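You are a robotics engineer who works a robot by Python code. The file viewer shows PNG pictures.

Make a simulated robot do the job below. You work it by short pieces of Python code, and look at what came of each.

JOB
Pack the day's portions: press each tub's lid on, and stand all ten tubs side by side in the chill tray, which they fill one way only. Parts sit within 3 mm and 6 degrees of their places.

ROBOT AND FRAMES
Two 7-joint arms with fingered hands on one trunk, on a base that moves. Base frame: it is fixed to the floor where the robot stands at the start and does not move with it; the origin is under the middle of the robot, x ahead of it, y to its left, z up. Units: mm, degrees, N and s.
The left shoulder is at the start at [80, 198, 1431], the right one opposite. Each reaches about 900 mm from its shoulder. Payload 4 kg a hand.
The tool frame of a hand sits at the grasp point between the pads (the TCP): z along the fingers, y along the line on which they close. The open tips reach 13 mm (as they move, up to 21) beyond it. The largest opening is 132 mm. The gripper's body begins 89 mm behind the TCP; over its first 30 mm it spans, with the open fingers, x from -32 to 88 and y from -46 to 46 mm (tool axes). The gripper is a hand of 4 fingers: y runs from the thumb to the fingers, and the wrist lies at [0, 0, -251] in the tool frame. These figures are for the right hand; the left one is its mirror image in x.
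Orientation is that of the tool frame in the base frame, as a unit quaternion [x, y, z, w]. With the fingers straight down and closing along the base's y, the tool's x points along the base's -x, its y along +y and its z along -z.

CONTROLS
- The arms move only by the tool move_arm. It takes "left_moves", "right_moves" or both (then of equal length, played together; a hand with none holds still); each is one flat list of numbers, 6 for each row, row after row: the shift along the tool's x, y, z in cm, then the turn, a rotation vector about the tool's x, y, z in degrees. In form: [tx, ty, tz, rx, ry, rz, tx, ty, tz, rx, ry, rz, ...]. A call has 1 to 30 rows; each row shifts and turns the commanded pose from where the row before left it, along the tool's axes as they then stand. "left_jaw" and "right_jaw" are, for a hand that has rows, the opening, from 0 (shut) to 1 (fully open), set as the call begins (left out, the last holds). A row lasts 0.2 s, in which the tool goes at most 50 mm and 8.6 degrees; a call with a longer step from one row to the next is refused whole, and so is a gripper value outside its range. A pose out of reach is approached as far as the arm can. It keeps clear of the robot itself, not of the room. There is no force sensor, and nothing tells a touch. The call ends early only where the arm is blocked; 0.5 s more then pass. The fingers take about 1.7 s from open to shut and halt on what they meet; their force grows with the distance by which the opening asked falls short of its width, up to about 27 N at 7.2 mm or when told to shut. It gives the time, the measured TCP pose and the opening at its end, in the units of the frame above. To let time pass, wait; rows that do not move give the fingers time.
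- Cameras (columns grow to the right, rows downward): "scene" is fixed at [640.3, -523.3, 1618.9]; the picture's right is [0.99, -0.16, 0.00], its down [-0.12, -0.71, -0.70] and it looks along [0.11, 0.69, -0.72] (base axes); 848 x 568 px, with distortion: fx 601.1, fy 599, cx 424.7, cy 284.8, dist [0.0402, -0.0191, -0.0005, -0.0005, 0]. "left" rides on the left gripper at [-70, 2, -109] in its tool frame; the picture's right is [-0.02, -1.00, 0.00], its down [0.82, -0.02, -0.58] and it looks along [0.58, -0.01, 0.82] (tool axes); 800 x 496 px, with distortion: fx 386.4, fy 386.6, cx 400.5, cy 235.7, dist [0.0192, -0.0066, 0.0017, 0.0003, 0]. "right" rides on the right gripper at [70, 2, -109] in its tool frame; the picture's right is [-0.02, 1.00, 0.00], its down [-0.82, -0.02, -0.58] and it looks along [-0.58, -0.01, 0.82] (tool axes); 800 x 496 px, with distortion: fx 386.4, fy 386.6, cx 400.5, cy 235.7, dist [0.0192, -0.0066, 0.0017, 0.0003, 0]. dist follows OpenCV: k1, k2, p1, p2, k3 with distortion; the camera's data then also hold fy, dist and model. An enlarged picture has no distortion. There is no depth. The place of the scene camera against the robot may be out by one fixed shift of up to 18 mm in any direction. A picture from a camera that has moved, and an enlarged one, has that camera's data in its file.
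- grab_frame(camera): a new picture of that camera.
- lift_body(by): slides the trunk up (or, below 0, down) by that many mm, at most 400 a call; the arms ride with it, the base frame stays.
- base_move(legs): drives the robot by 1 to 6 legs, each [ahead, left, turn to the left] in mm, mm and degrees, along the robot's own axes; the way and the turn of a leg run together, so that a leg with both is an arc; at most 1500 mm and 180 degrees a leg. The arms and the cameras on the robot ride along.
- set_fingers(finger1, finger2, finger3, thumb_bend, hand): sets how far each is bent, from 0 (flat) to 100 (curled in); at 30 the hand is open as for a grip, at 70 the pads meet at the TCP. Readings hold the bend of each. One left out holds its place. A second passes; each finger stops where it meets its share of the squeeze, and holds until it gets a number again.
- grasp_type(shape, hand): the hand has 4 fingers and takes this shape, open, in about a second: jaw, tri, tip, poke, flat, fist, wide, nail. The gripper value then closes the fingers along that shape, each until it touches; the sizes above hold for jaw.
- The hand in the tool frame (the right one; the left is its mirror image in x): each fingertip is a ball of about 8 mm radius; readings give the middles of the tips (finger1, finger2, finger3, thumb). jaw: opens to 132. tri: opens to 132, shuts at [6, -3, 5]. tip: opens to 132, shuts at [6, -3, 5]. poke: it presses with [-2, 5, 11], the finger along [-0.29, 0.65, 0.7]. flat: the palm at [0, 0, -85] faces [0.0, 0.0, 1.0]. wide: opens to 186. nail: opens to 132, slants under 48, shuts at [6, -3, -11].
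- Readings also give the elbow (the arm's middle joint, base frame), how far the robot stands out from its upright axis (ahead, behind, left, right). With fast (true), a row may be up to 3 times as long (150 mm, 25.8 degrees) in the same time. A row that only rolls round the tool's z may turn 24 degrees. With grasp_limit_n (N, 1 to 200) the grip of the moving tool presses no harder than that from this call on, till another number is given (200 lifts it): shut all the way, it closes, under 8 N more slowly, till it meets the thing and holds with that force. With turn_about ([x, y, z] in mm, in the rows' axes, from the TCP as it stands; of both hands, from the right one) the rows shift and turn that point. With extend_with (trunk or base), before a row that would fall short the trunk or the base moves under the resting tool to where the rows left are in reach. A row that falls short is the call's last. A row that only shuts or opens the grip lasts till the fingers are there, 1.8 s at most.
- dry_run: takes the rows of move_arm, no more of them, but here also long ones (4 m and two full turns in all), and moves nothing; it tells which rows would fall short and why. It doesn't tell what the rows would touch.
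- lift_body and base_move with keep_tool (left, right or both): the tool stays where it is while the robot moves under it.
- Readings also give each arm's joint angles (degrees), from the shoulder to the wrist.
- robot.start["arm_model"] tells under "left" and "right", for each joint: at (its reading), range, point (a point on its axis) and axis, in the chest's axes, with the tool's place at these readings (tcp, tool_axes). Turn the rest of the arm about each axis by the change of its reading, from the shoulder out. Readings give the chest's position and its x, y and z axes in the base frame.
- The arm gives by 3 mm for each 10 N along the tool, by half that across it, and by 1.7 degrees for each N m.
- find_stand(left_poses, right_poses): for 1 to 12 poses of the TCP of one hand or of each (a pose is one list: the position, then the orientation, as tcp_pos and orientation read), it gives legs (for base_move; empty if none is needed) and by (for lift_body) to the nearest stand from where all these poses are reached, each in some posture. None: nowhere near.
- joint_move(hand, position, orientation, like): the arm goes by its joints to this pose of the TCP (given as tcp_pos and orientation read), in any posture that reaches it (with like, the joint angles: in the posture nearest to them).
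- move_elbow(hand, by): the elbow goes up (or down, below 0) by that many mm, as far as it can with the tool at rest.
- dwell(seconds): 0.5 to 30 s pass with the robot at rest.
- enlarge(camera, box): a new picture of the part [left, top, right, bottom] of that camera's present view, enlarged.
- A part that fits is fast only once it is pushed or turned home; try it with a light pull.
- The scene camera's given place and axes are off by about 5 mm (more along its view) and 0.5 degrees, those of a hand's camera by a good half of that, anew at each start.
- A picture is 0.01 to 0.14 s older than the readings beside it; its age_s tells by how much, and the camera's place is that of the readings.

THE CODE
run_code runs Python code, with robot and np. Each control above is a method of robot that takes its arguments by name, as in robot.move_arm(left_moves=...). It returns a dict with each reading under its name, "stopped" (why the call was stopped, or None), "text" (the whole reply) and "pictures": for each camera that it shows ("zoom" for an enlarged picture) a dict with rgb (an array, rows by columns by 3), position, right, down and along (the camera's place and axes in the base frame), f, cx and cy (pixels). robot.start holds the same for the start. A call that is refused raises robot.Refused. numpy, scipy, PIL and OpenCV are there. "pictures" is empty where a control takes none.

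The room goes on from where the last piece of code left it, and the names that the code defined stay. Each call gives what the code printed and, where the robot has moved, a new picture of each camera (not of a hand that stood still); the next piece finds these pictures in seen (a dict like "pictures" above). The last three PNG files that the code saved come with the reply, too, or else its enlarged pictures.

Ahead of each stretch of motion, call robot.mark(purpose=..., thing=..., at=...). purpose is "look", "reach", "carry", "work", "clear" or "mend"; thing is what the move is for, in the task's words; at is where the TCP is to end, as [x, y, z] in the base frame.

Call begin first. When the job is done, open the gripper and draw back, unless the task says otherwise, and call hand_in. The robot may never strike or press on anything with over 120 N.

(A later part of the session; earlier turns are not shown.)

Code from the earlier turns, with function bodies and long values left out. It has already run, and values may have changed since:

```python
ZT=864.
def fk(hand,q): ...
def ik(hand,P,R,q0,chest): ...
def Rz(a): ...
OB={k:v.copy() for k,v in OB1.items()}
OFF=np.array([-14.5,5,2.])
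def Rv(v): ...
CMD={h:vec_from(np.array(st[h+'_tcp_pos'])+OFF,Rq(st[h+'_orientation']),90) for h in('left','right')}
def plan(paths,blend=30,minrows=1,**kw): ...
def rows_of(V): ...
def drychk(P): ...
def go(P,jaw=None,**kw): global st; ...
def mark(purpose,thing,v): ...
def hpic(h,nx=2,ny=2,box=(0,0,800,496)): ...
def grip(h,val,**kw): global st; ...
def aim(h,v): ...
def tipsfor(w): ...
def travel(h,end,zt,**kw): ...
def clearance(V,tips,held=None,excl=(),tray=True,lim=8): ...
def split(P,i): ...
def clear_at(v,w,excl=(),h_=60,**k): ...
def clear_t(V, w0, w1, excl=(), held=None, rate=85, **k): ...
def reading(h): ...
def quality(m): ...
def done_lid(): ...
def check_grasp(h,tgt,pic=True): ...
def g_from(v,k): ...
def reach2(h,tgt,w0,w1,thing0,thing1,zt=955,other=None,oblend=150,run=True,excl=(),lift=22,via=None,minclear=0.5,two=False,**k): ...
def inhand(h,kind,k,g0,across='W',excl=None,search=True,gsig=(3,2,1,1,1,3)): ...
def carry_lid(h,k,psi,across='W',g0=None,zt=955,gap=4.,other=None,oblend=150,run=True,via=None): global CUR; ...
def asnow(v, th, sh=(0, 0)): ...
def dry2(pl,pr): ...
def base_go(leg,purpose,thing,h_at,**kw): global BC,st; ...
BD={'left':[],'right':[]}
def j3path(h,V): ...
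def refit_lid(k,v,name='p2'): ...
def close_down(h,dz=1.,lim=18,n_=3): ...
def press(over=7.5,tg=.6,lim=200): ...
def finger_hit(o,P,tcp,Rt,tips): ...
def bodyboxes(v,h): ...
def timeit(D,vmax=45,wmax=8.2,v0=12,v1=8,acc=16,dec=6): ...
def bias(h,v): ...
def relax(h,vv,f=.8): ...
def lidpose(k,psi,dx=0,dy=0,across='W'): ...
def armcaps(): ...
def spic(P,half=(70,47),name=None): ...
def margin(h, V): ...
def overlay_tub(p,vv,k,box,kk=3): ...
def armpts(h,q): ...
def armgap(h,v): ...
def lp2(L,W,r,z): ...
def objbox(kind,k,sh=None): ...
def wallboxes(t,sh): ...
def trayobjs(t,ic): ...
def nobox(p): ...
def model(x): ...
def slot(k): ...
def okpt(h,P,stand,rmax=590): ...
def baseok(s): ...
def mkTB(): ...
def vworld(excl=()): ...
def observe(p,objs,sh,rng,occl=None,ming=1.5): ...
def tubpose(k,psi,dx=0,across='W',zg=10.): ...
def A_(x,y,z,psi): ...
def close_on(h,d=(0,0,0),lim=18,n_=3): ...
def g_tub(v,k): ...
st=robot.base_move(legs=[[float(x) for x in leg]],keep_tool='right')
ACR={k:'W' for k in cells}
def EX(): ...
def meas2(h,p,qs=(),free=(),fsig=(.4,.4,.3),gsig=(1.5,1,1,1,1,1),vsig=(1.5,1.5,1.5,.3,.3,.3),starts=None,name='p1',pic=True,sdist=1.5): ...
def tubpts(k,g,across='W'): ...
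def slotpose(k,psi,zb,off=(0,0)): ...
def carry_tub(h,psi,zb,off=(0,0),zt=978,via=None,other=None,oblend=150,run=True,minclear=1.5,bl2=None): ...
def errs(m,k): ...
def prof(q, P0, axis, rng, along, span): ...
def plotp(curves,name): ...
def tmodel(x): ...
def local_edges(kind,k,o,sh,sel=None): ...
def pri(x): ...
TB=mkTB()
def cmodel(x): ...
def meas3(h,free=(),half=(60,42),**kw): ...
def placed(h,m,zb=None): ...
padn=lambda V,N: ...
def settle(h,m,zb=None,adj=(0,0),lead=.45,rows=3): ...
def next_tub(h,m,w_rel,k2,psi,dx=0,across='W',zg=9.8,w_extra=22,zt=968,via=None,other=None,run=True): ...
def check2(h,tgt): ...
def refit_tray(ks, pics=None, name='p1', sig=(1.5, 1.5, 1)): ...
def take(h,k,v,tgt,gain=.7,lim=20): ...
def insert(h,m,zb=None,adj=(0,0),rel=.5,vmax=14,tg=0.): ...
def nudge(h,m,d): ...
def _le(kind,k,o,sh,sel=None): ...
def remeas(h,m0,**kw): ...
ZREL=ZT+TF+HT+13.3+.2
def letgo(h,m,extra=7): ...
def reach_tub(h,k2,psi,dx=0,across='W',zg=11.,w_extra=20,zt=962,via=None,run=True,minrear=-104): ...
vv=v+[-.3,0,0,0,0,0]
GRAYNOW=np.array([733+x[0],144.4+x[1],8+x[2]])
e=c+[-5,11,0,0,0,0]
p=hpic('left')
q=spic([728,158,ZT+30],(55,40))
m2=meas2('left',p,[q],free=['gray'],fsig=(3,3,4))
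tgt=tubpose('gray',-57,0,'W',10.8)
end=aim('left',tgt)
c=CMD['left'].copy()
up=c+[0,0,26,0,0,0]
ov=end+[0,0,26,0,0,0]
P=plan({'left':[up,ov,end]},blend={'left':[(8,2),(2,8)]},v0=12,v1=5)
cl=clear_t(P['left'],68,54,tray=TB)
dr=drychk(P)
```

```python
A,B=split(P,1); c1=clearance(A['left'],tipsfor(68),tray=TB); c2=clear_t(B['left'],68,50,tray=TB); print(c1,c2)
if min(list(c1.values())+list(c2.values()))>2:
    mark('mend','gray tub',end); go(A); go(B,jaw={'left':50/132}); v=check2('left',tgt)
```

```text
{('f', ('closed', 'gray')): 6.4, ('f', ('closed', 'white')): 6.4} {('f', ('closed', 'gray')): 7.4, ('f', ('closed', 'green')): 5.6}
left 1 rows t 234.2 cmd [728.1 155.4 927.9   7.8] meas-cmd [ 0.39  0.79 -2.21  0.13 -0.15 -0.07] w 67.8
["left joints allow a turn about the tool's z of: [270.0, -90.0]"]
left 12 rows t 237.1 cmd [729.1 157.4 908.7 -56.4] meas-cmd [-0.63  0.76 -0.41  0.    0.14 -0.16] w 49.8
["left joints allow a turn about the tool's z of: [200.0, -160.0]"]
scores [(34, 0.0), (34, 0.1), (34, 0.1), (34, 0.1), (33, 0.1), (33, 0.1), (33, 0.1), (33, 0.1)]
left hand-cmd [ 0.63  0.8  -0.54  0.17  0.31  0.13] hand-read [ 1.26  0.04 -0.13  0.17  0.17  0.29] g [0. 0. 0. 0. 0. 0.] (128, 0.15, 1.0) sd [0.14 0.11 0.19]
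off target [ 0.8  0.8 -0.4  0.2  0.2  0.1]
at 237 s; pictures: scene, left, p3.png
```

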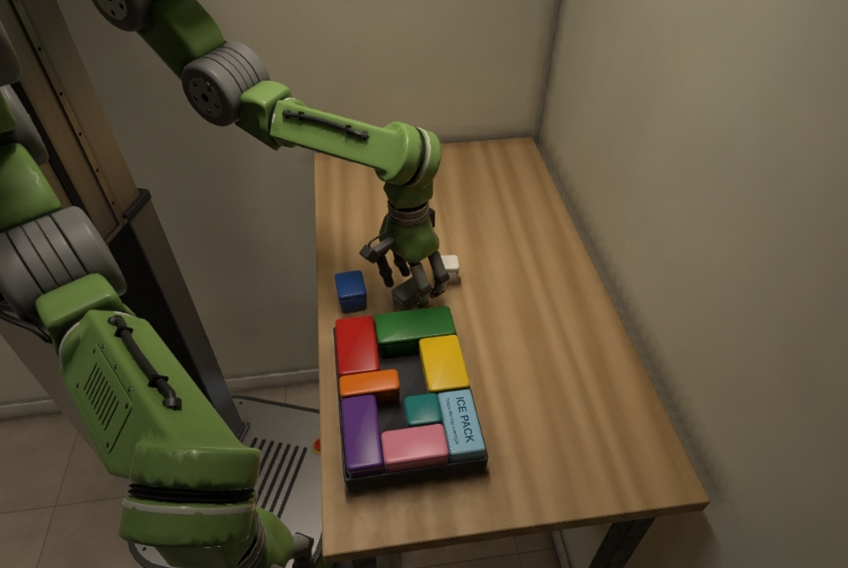

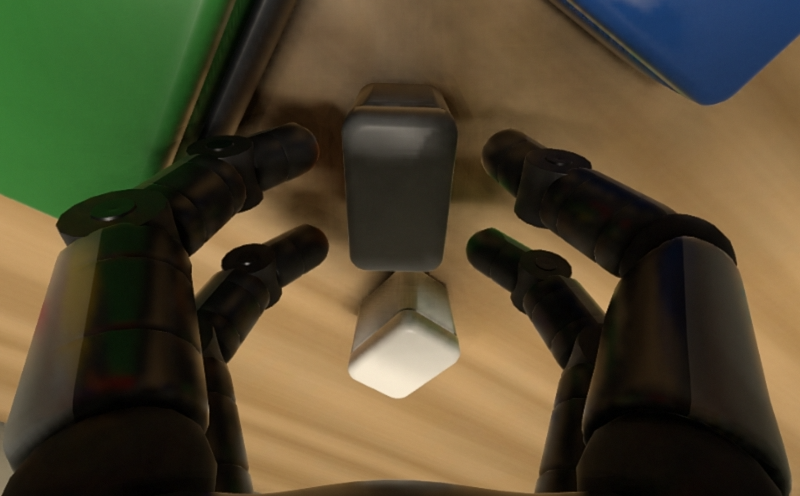

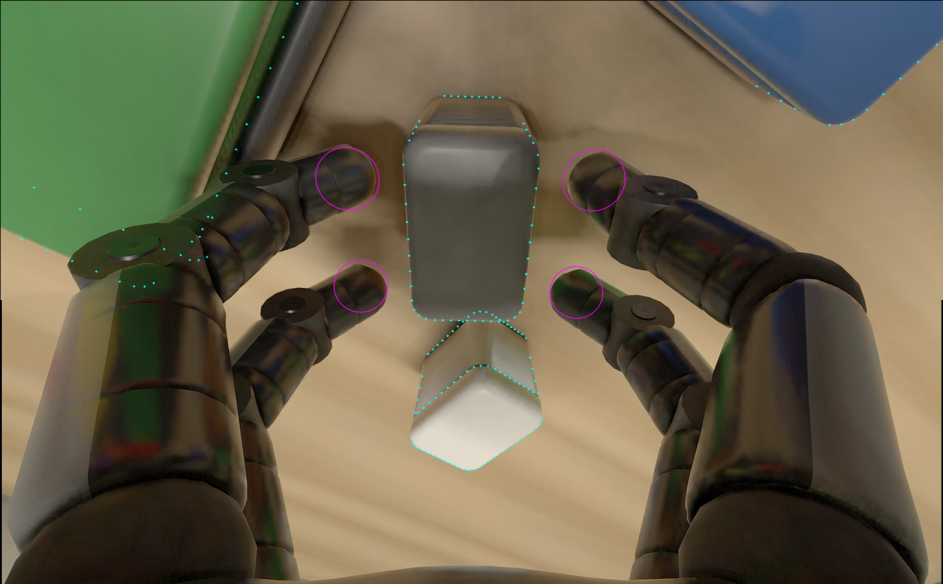

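```python
if take('left','gray',v,tgt,gain=.6,lim=18):
    if carry_tub('left',0,64,zt=984,bl2=(30,8)):
        m=meas3('left',gsig=(.8,.8,.5,.6,.6,.8),vsig=(2,2,2,.4,.3,.3),sdist=2,half=(62,50))
```

```text
left 4 rows t 238.6 cmd [728.6 157.  909.  -56.4] meas-cmd [ 0.26 -0.88 -0.18  0.    0.14 -0.16] w 29.2
["left joints allow a turn about the tool's z of: [200.0, -150.0]"]
[[-17.6, 24.1, 4.8], [17.9, 23.7, 5.3], [18.6, -22.5, 4.4], [-18.4, -21.3, 4.8]]
g [-0.3  0.  44.5  0.   0.   0. ]
13 rows; every row is in reach {('h', ('closed', 'pink')): 5.9, ('h', ('closed', 'purple')): 5.2, ('h', ('closed', 'teal')): 6.9, ('h', ('closed', 'orange')): 5.9} {'rear': -104, 'j7': (19, 104), 'short': 0.0, 'j6': -123} armgap (253, array([ 668.,  -78., 1224.]), array([ 451., -208., 1227.]))
left 13 rows t 241.7 cmd [668.2 -78.8 972.8  -0. ] meas-cmd [-1.78  0.69  0.39 -0.12 -0.04 -0.27] w 29.1
["left joints allow a turn about the tool's z of: [290.0, -70.0]"]
scores [(198, 0.0), (196, 0.0), (196, 0.0), (196, 0.0), (195, 0.0), (193, 0.0), (189, 0.6), (165, 2.6)]
left hand-cmd [-1.45  1.86  0.75 -0.18 -0.14  0.05] hand-read [ 0.32  1.17  0.36 -0.06 -0.1   0.32] g [-0.08  0.53 43.83  0.13 -0.1  -1.12] (342, 0.19, 0.94) sd [0.1  0.07 0.11]
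gray to go [ 0.71 -1.6 ] yaw -1.04 bottom 65.73 tilt [0.12 0.35]
at 242 s; pictures: scene, left, p1.png, p2.png
```

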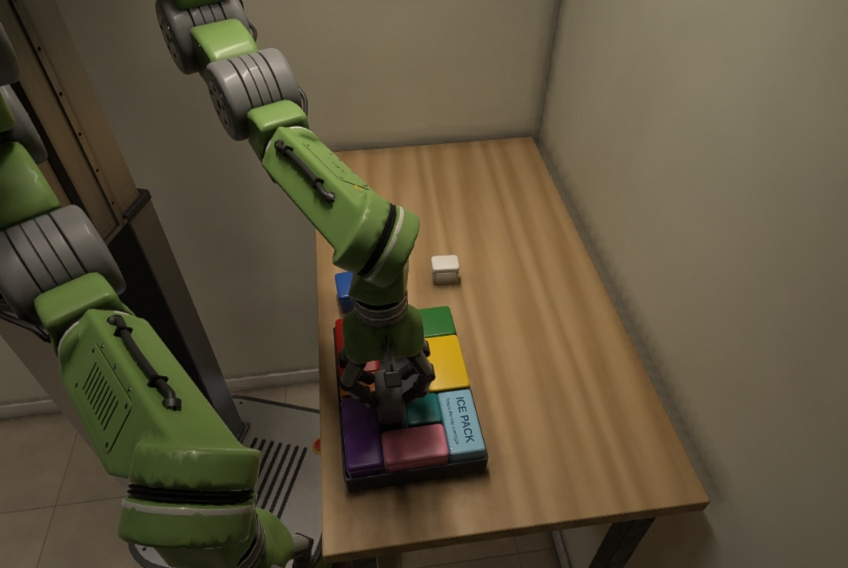

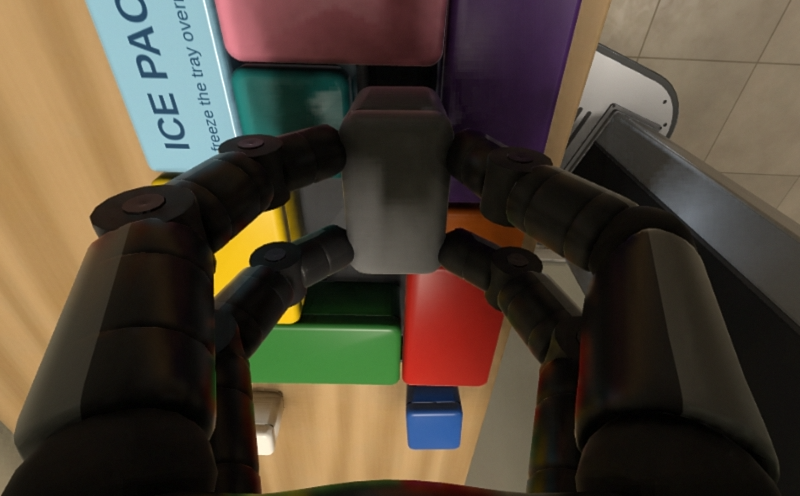

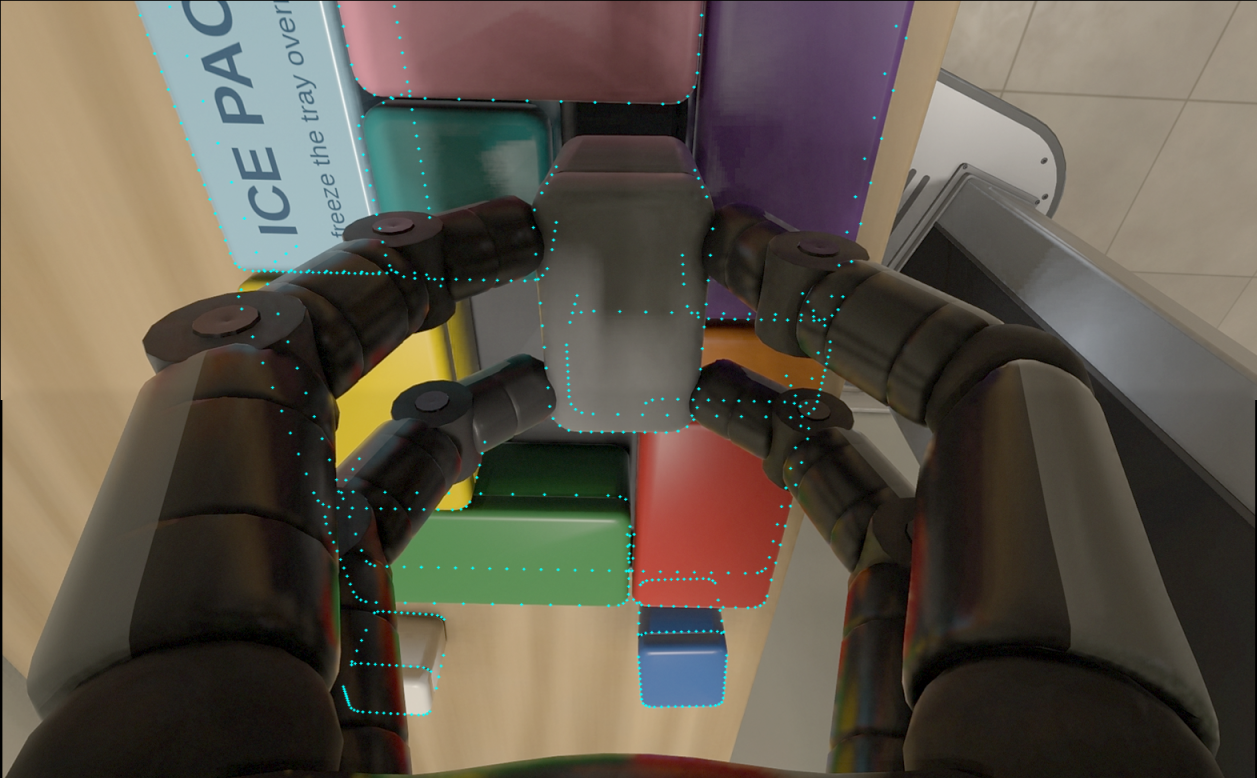

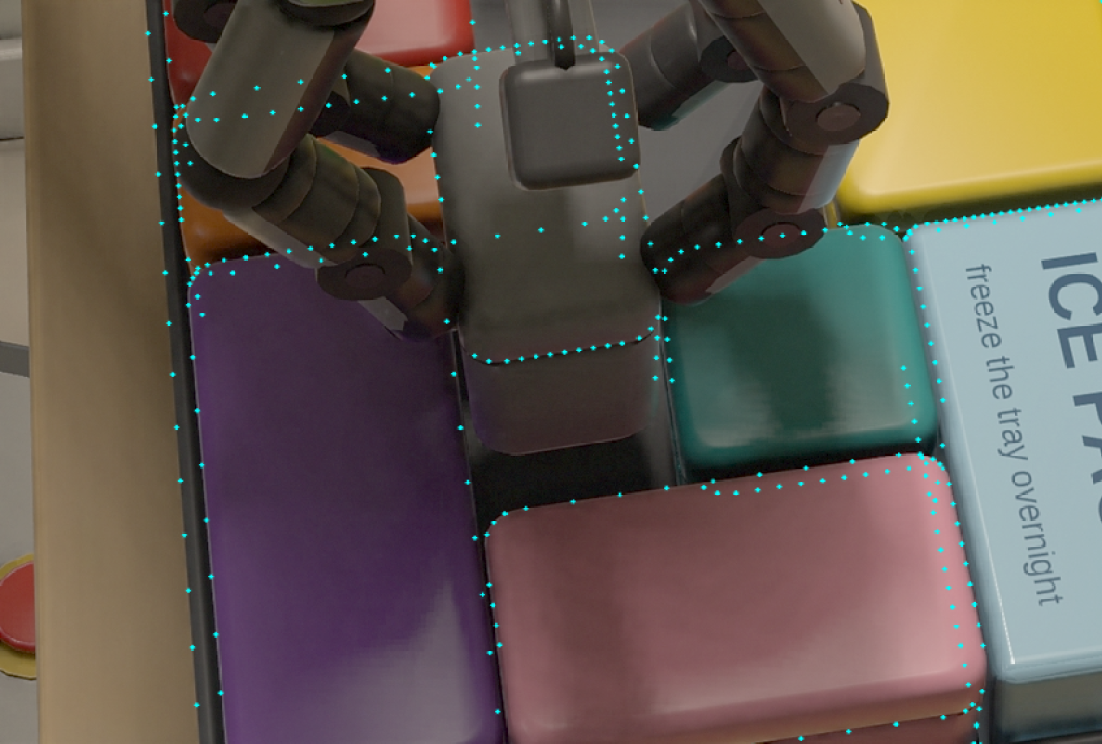

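```python
print(bias('left',CMD['left']).round(2))
insert('left',m,adj=(.3,-.2),zb=ZREL-m['g'][2]-ZT,rel=.85)
m=meas3('left',gsig=(.3,.3,.3,.2,.3,.2),half=(62,50),vsig=(1.2,1.2,1.2,.3,.2,.2)); print('TCP z',m['vv'][2].round(1),ZREL)
```

```text
[-0.2   0.26 -0.28 -0.1   0.12  0.05]
move [ -0.05  -0.43 -35.6   -1.04   0.     0.  ] {('f', ('closed', 'purple')): 0.4, ('f', ('closed', 'teal')): -0.3, ('h', ('closed', 'pink')): 3.2, ('h', ('closed', 'purple')): 2.4, ('h', ('closed', 'teal')): 4.3, ('h', ('closed', 'orange')): 3.3}
left 6 rows t 243.1 cmd [668.1 -79.2 937.2  -1.1] meas-cmd [-0.92 -1.69  0.49 -0.21  0.04 -0.35] w 29.1
["left joints allow a turn about the tool's z of: [280.0, -70.0]"]
scores [(187, 0.0), (187, 0.0), (175, 0.7), (174, 0.8), (174, 0.8), (169, 1.0), (163, 2.6), (152, 1.0)]
left hand-cmd [-0.75 -0.27  0.81 -0.2  -0.22 -0.18] hand-read [ 0.18  1.42  0.32  0.01 -0.25  0.17] g [-0.4   0.81 43.69  0.19 -0.2  -1.31] (325, 0.3, 0.94) sd [0.05 0.06 0.07]
gray to go [-0.38  1.35] yaw -0.16 bottom 30.34 tilt [-0.04  0.53]
TCP z 938.0 937.0885037906296
at 243 s; pictures: scene, left, p1.png, p2.png
```

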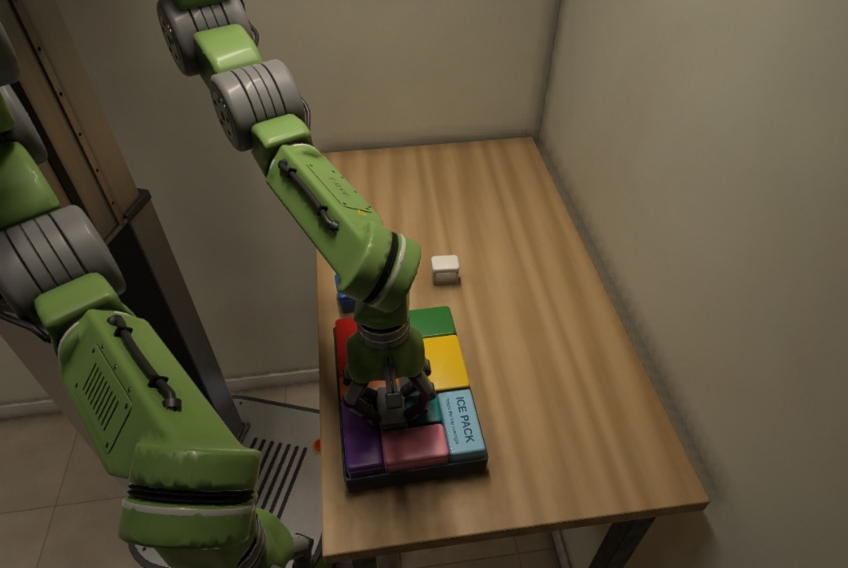

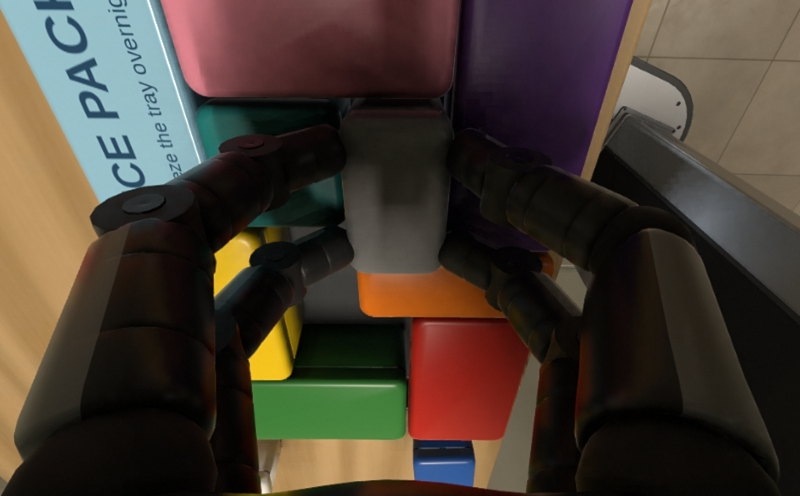

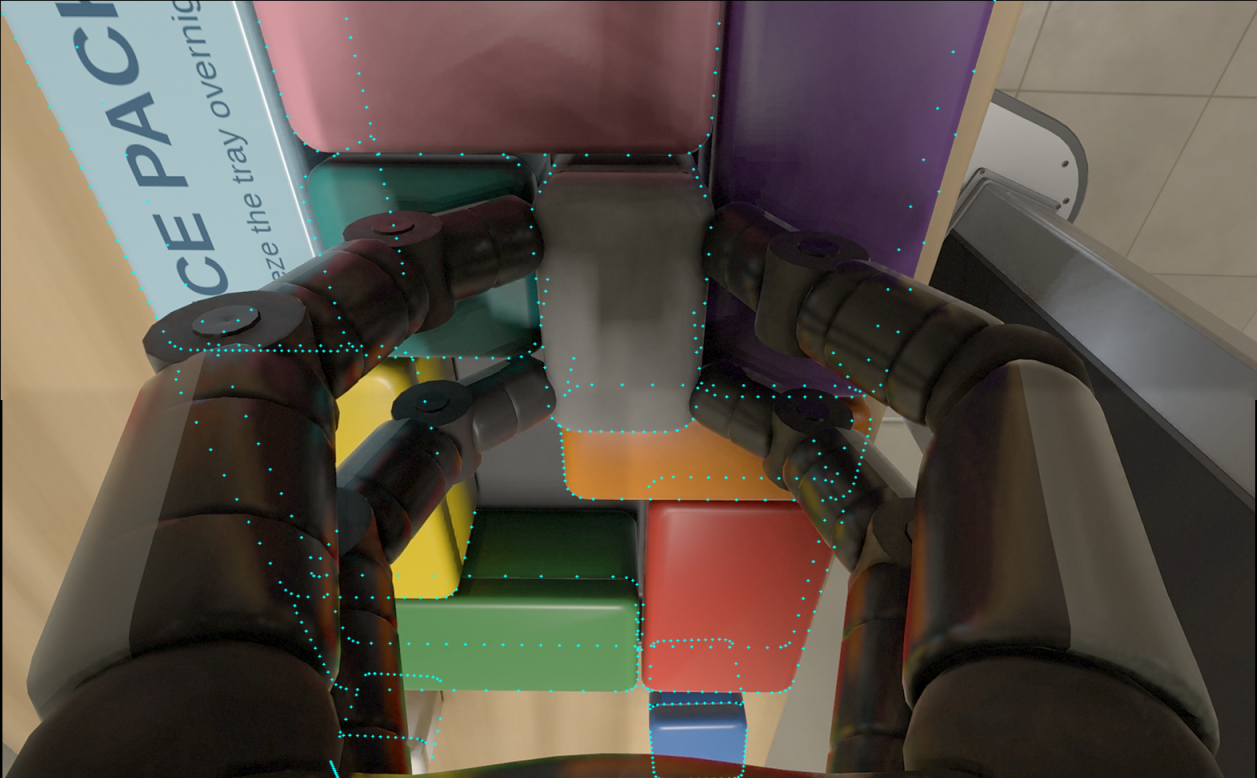

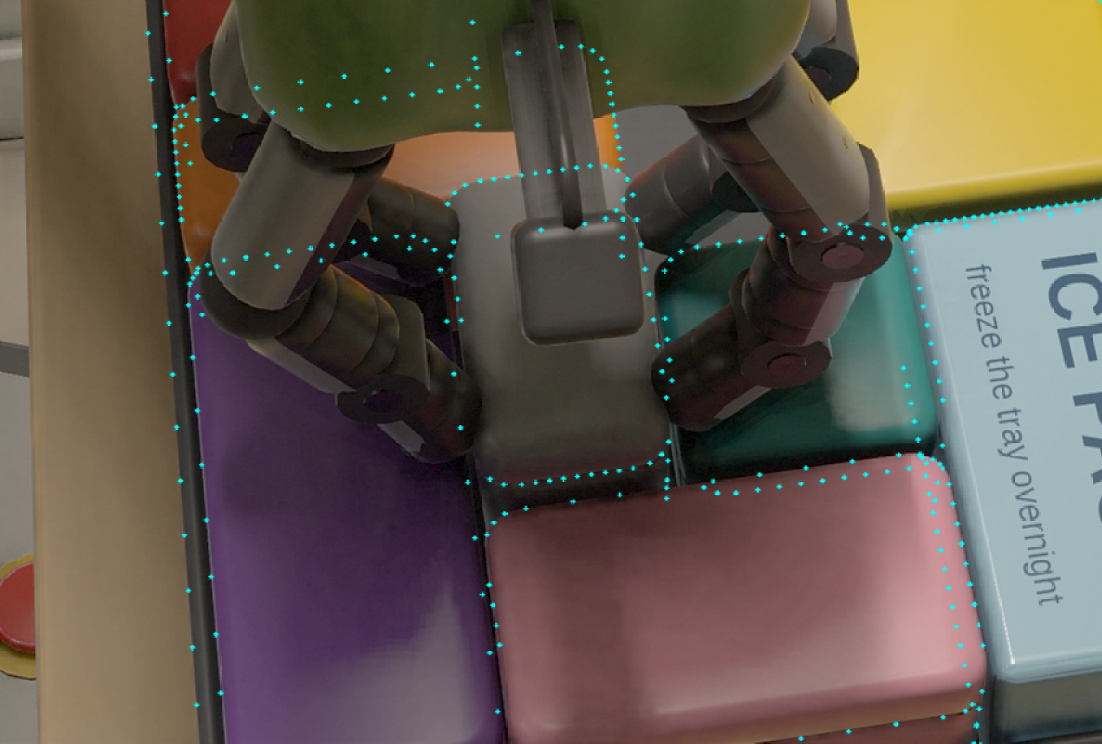

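```python
nudge('left',m,(0,.8,-.9)); m2=letgo('left',m)
```

```text
left 1 rows t 243.6 cmd [668.1 -78.4 936.3  -1.1] meas-cmd [-0.72 -1.09  0.19 -0.21  0.04 -0.35] w 29.1
["left joints allow a turn about the tool's z of: [280.0, -70.0]"]
t 245.1 w 40.5 [[-17.3, 31.2, 5.3], [18.6, 28.8, 4.8], [18.3, -28.5, 4.9], [-17.2, -27.6, 4.3]] None
scores [(184, 0.0), (184, 0.0), (183, 0.0), (183, 0.1), (183, 0.0), (156, 2.6), (145, 0.4), (129, 2.2)]
left hand-cmd [ 0.02 -0.43  0.49 -0.21 -0.23 -0.22] hand-read [ 0.95  0.56  0.2   0.   -0.26  0.13] g [0. 0. 0. 0. 0. 0.] (324, 0.31, 0.95) sd [0.05 0.06 0.07]
    gray [ 0.32 -0.28  2.24] [0.06 0.1  0.18]
at 245 s; pictures: scene, left, p1.png, p2.png
```

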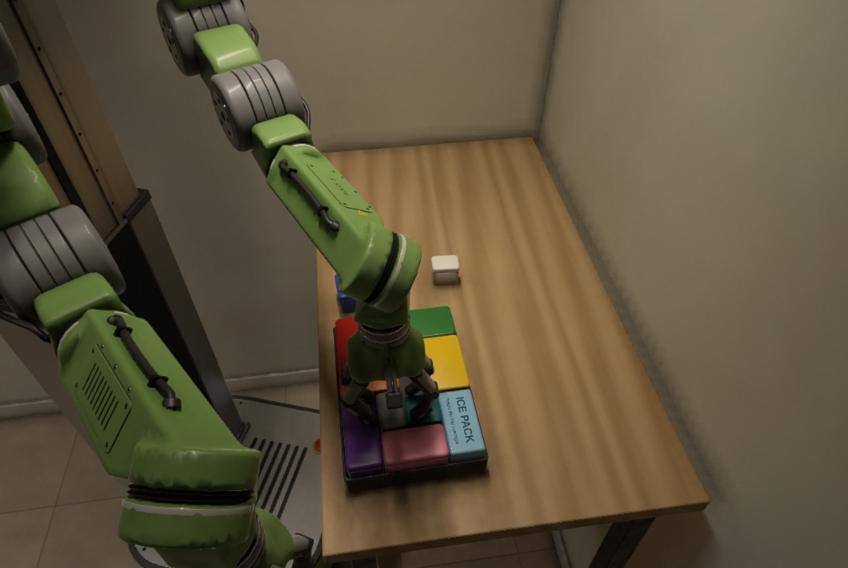

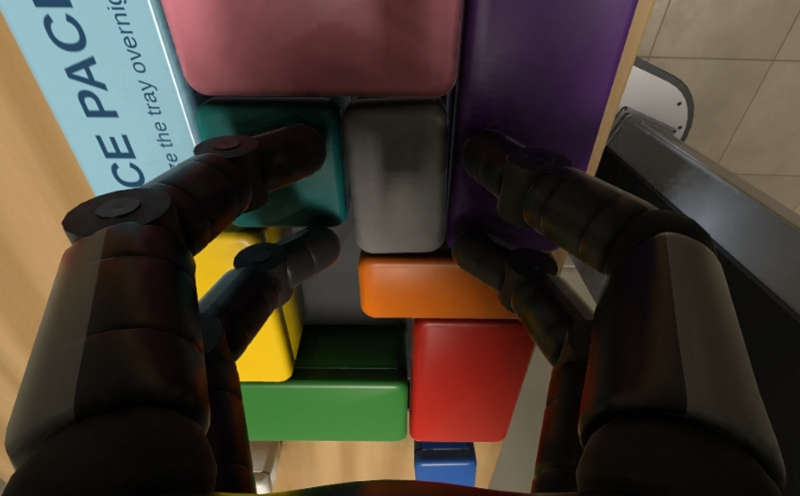

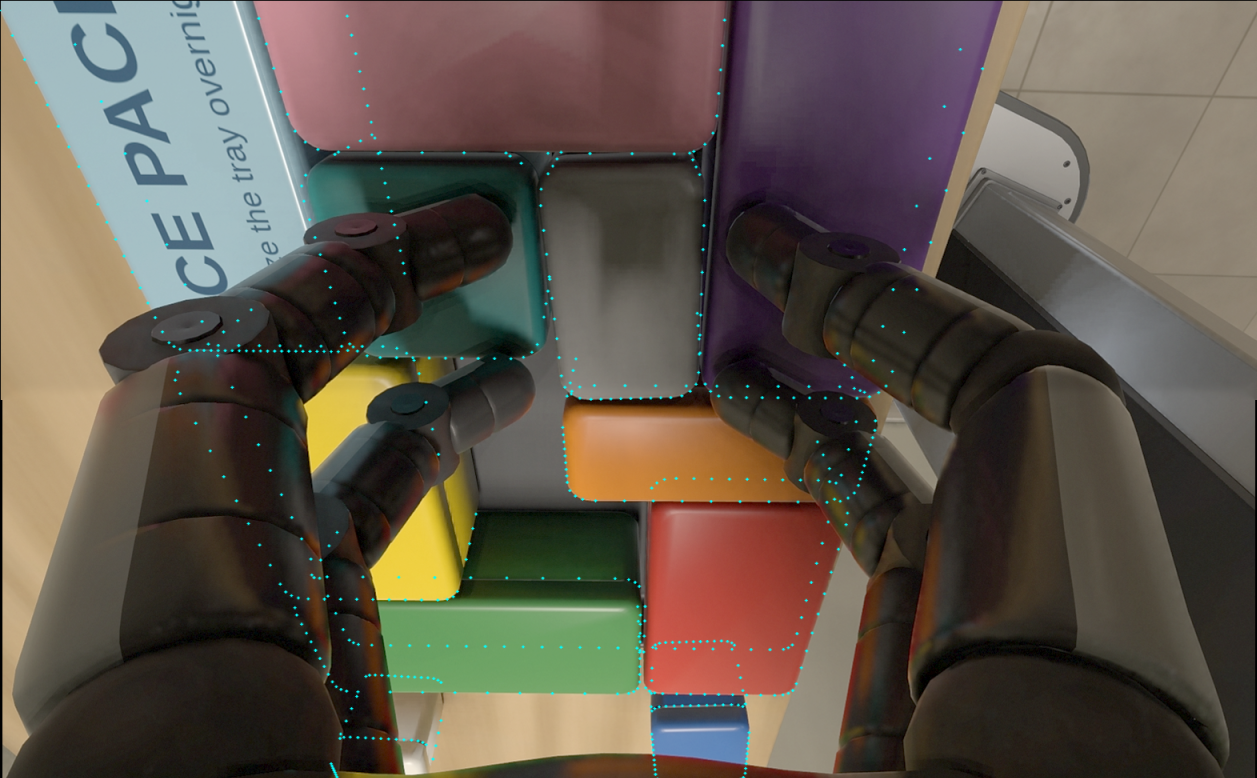

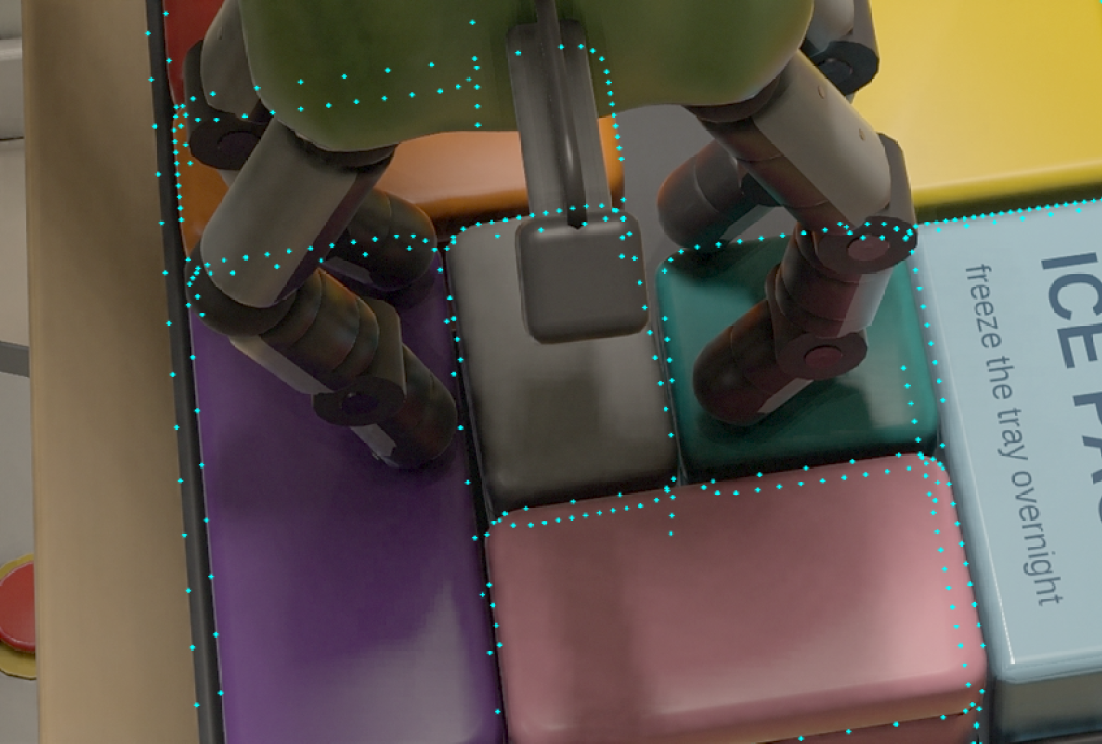

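```python
BD['left'].append((CMD['left'].copy(),m2['vv']-CMD['left']))
reach_tub('left','blue',4,zg=10.8,w_extra=20,zt=952,run=False)
tgt=tubpose('blue',4,0,'W',10.8); wps,bl=travel('left',tgt,952); P=plan({'left':wps},blend={'left':bl},v0=12,v1=5); print(j3path('left',P['left']))
print(robot.dry_run(left_moves=rows_of(np.vstack([P['left'],[tgt+[0,0,72,0,0,0]]])))['text'])
print(st['left_joint angles'],st['chest position'])
for z in(908,950,980):
    q_,e=ik('left',Rz(21.5)@(np.array([*tgt[:2],z])-np.array(st['chest position'])-OFF),Rz(21.5)@Rv(tgt),[-30,-55,75,84,47,-130,61],np.zeros(3)); print(z,q_.round(),round(e,1),fk('left',q_)[2][2:4].round().tolist())
```

```text
11 rows every row is in reach {} {'rear': -60, 'j7': (86, 101), 'short': 0.0, 'j6': -116} first rise [-1.4 10.4 13.2  0.2  0.   0. ]
[(79, 196, 99, 0), (46, 226, 101, 0), (-7, 265, 100, 0), (-43, 275, 95, 0), (-58, 267, 90, 0), (-56, 264, 87, 0), (-55, 264, 86, 0)]
every row is in reach
left fingertips at the last pose, as now bent (base frame): [[679.0, 161.0, 974.0], [674.0, 197.0, 974.0], [617.0, 193.0, 974.0], [621.0, 157.0, 974.0]]
[-45.0, 0.4, 66.6, 22.8, 34.6, -108.6, 100.1] [346.1, 196.4, 1425.2]
908 [ -27.  -57.   69.   82.   38. -114.   89.] 0.0 [[-48.0, 260.0, -90.0], [13.0, 230.0, -248.0]]
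950 [ -27.  -62.   75.   85.   42. -122.   94.] 0.0 [[-54.0, 263.0, -79.0], [12.0, 230.0, -234.0]]
980 [ -27.  -66.   81.   86.   45. -127.   97.] 0.0 [[-58.0, 266.0, -69.0], [13.0, 230.0, -221.0]]
at 245 s; pictures: scene
```

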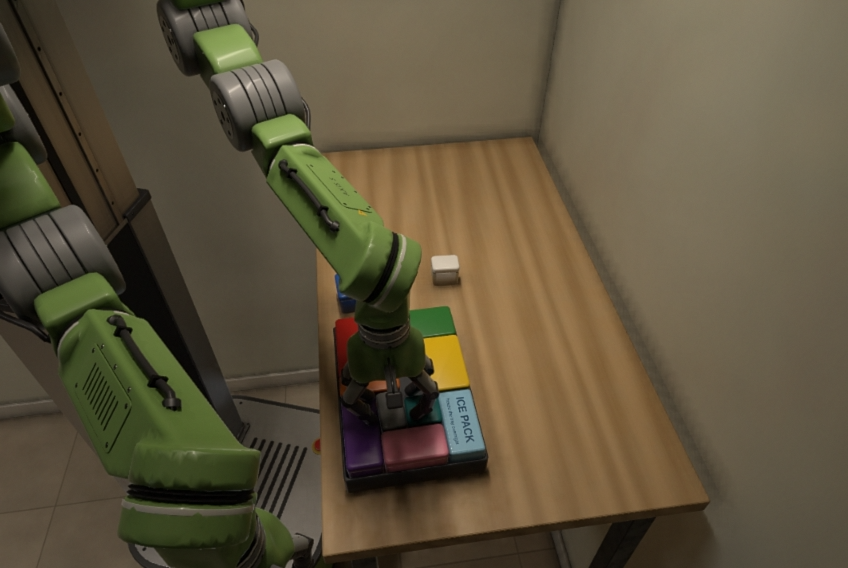

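```python
tgt=reach_tub('left','blue',4,zg=10.8,w_extra=20,zt=964)
if tgt is not None: v=check2('left',tgt); qs=refit_tray(['orange','pink','purple','yellow','teal','gray'])
```

```text
12 rows every row is in reach {} {'rear': -60, 'j7': (86, 102), 'short': 0.0, 'j6': -118} first rise [-0.2  1.6 18.3  0.   0.   0. ]
left 12 rows t 247.8 cmd [632.7 182.7 908.7   3.9] meas-cmd [ 0.08  0.25  2.19 -0.21  0.24 -0.11] w 65.6
["left joints allow a turn about the tool's z of: [270.0, -80.0]"]
scores [(20, 0.0), (20, 0.0), (20, 0.0), (20, 0.0), (20, 0.0), (20, 0.0), (20, 0.0), (9, 1.7)]
left hand-cmd [ 1.42 -0.05  0.53 -0.18  0.11  0.28] hand-read [ 1.34 -0.3  -1.66  0.03 -0.13  0.39] g [0. 0. 0. 0. 0. 0.] (71, 0.1, 1.0) sd [0.07 0.24 0.23]
off target [ 1.5 -0.2  0.6 -0.2  0.   0.2]
(332, 0.21, 0.97)
orange moved [ 0.01 -0.01 -0.02] sd [0.04 0.07 0.17] off slot [0.08 0.56 0.25]
pink moved [ 0.01 -0.03  0.01] sd [0.05 0.05 0.12] off slot [ 0.11 -0.79  0.09]
purple moved [ 0.07  0.   -0.01] sd [0.05 0.08 0.1 ] off slot [ 0.54 -0.97  0.32]
yellow moved [-0. -0.  0.] sd [0.07 0.08 0.13] off slot [0.64 0.91 0.11]
teal moved [ 0.05 -0.01  0.02] sd [0.05 0.06 0.22] off slot [ 2.16 -0.08 -0.03]
gray moved [0.43 0.06 0.15] sd [0.05 0.06 0.17] off slot [ 0.75 -0.22  2.39]
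at 248 s; pictures: scene, left, p3.png, p1.png
```

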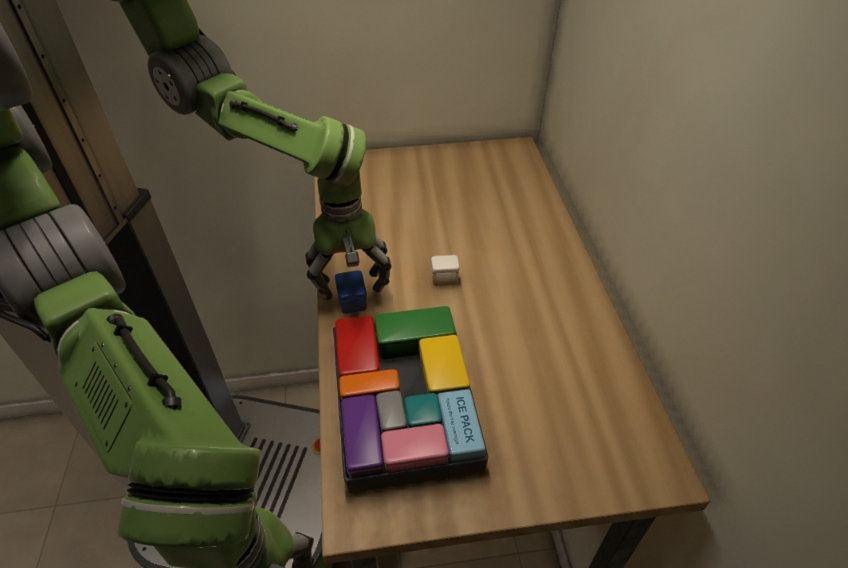

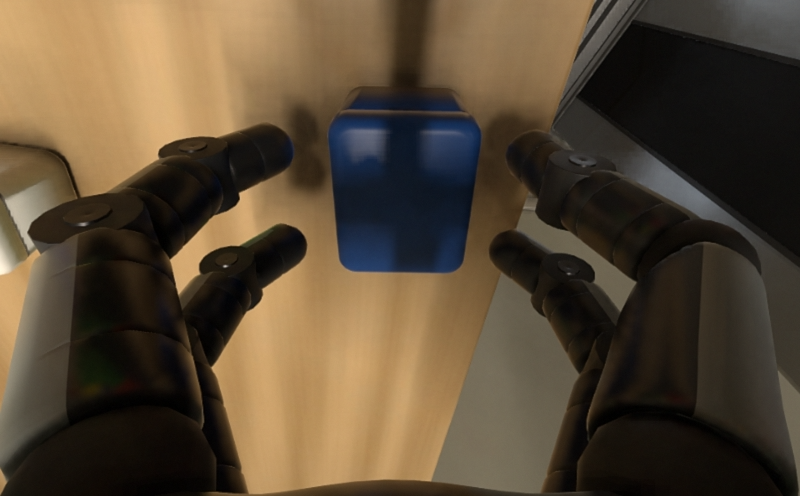

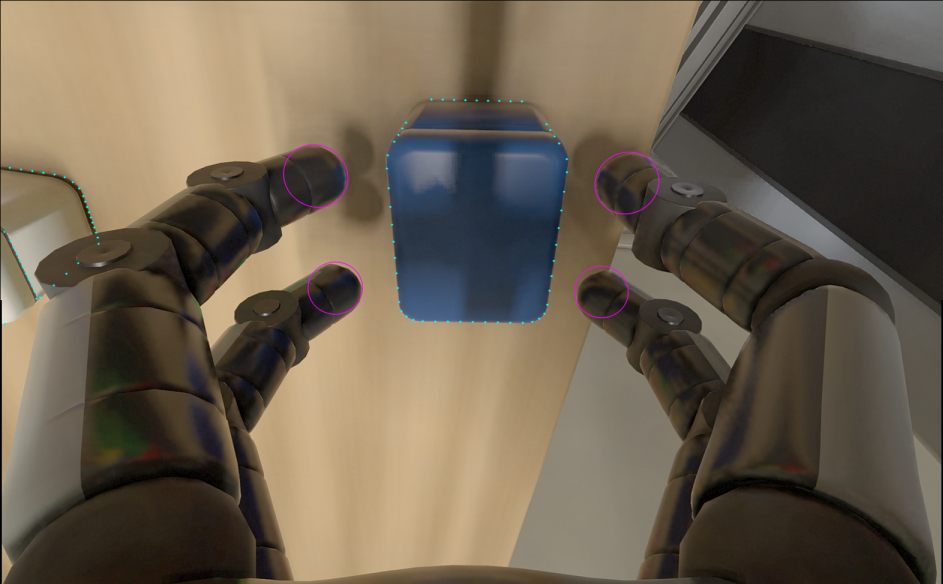

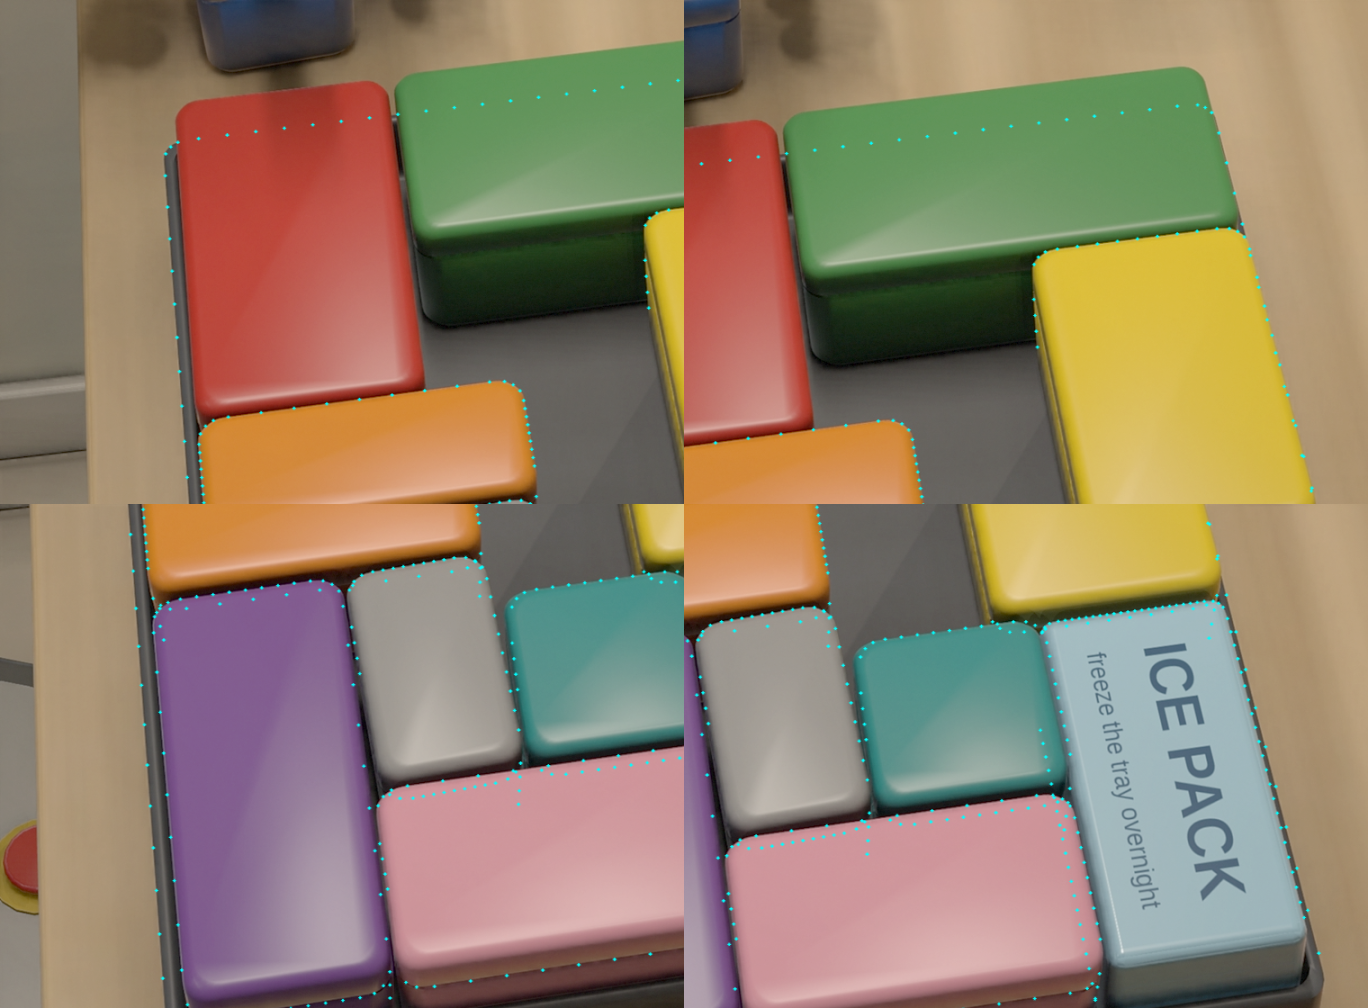

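```python
if take('left','blue',v,tgt,gain=.7,lim=18):
    if carry_tub('left',-90,64,zt=982,bl2=(30,8)):
        m=meas3('left',gsig=(.8,.8,.5,.6,.6,.8),vsig=(2,2,2,.4,.3,.3),sdist=2,half=(62,50))
```

```text
left 4 rows t 249.8 cmd [631.6 182.9 908.3   3.9] meas-cmd [ 1.25 -1.26  1.33 -0.21  0.24 -0.11] w 41.5
["left joints allow a turn about the tool's z of: [280.0, -80.0]"]
[[-18.0, 28.6, 4.6], [18.6, 29.7, 4.6], [18.5, -28.1, 5.2], [-18.1, -28.2, 4.9]]
g [-0.   0.  44.7  0.   0.   0. ]
18 rows; every row is in reach {('h', ('closed', 'green')): 5.2, ('h', ('closed', 'yellow')): 5.8, ('h', ('closed', 'red')): 5.2, ('h', ('closed', 'orange')): 5.0} {'rear': -60, 'j7': (20, 94), 'short': 0.0, 'j6': -139} armgap (320, array([ 635.,  102., 1202.]), array([ 359.,  -58., 1217.]))
left 18 rows t 253.8 cmd [692.5  10.9 972.8 -90.1] meas-cmd [-0.59 -0.62 -0.2  -0.05  0.32 -0.06] w 41.5
["left joints allow a turn about the tool's z of: [210.0, -160.0]"]
scores [(241, 0.0), (237, 0.0), (237, 0.0), (234, 0.0), (234, 0.0), (234, 0.0), (233, 0.0), (205, 1.5)]
left hand-cmd [-0.54 -0.51 -0.62 -0.03  0.43  0.16] hand-read [ 0.05  0.11 -0.42  0.02  0.11  0.23] g [-0.72  0.46 44.8  -0.56 -0.53 -0.27] (338, 0.25, 0.95) sd [0.08 0.1  0.08]
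blue to go [1.06 0.91] yaw -0.33 bottom 63.39 tilt [0.64 0.22]
at 254 s; pictures: scene, left, p1.png, p2.png
```

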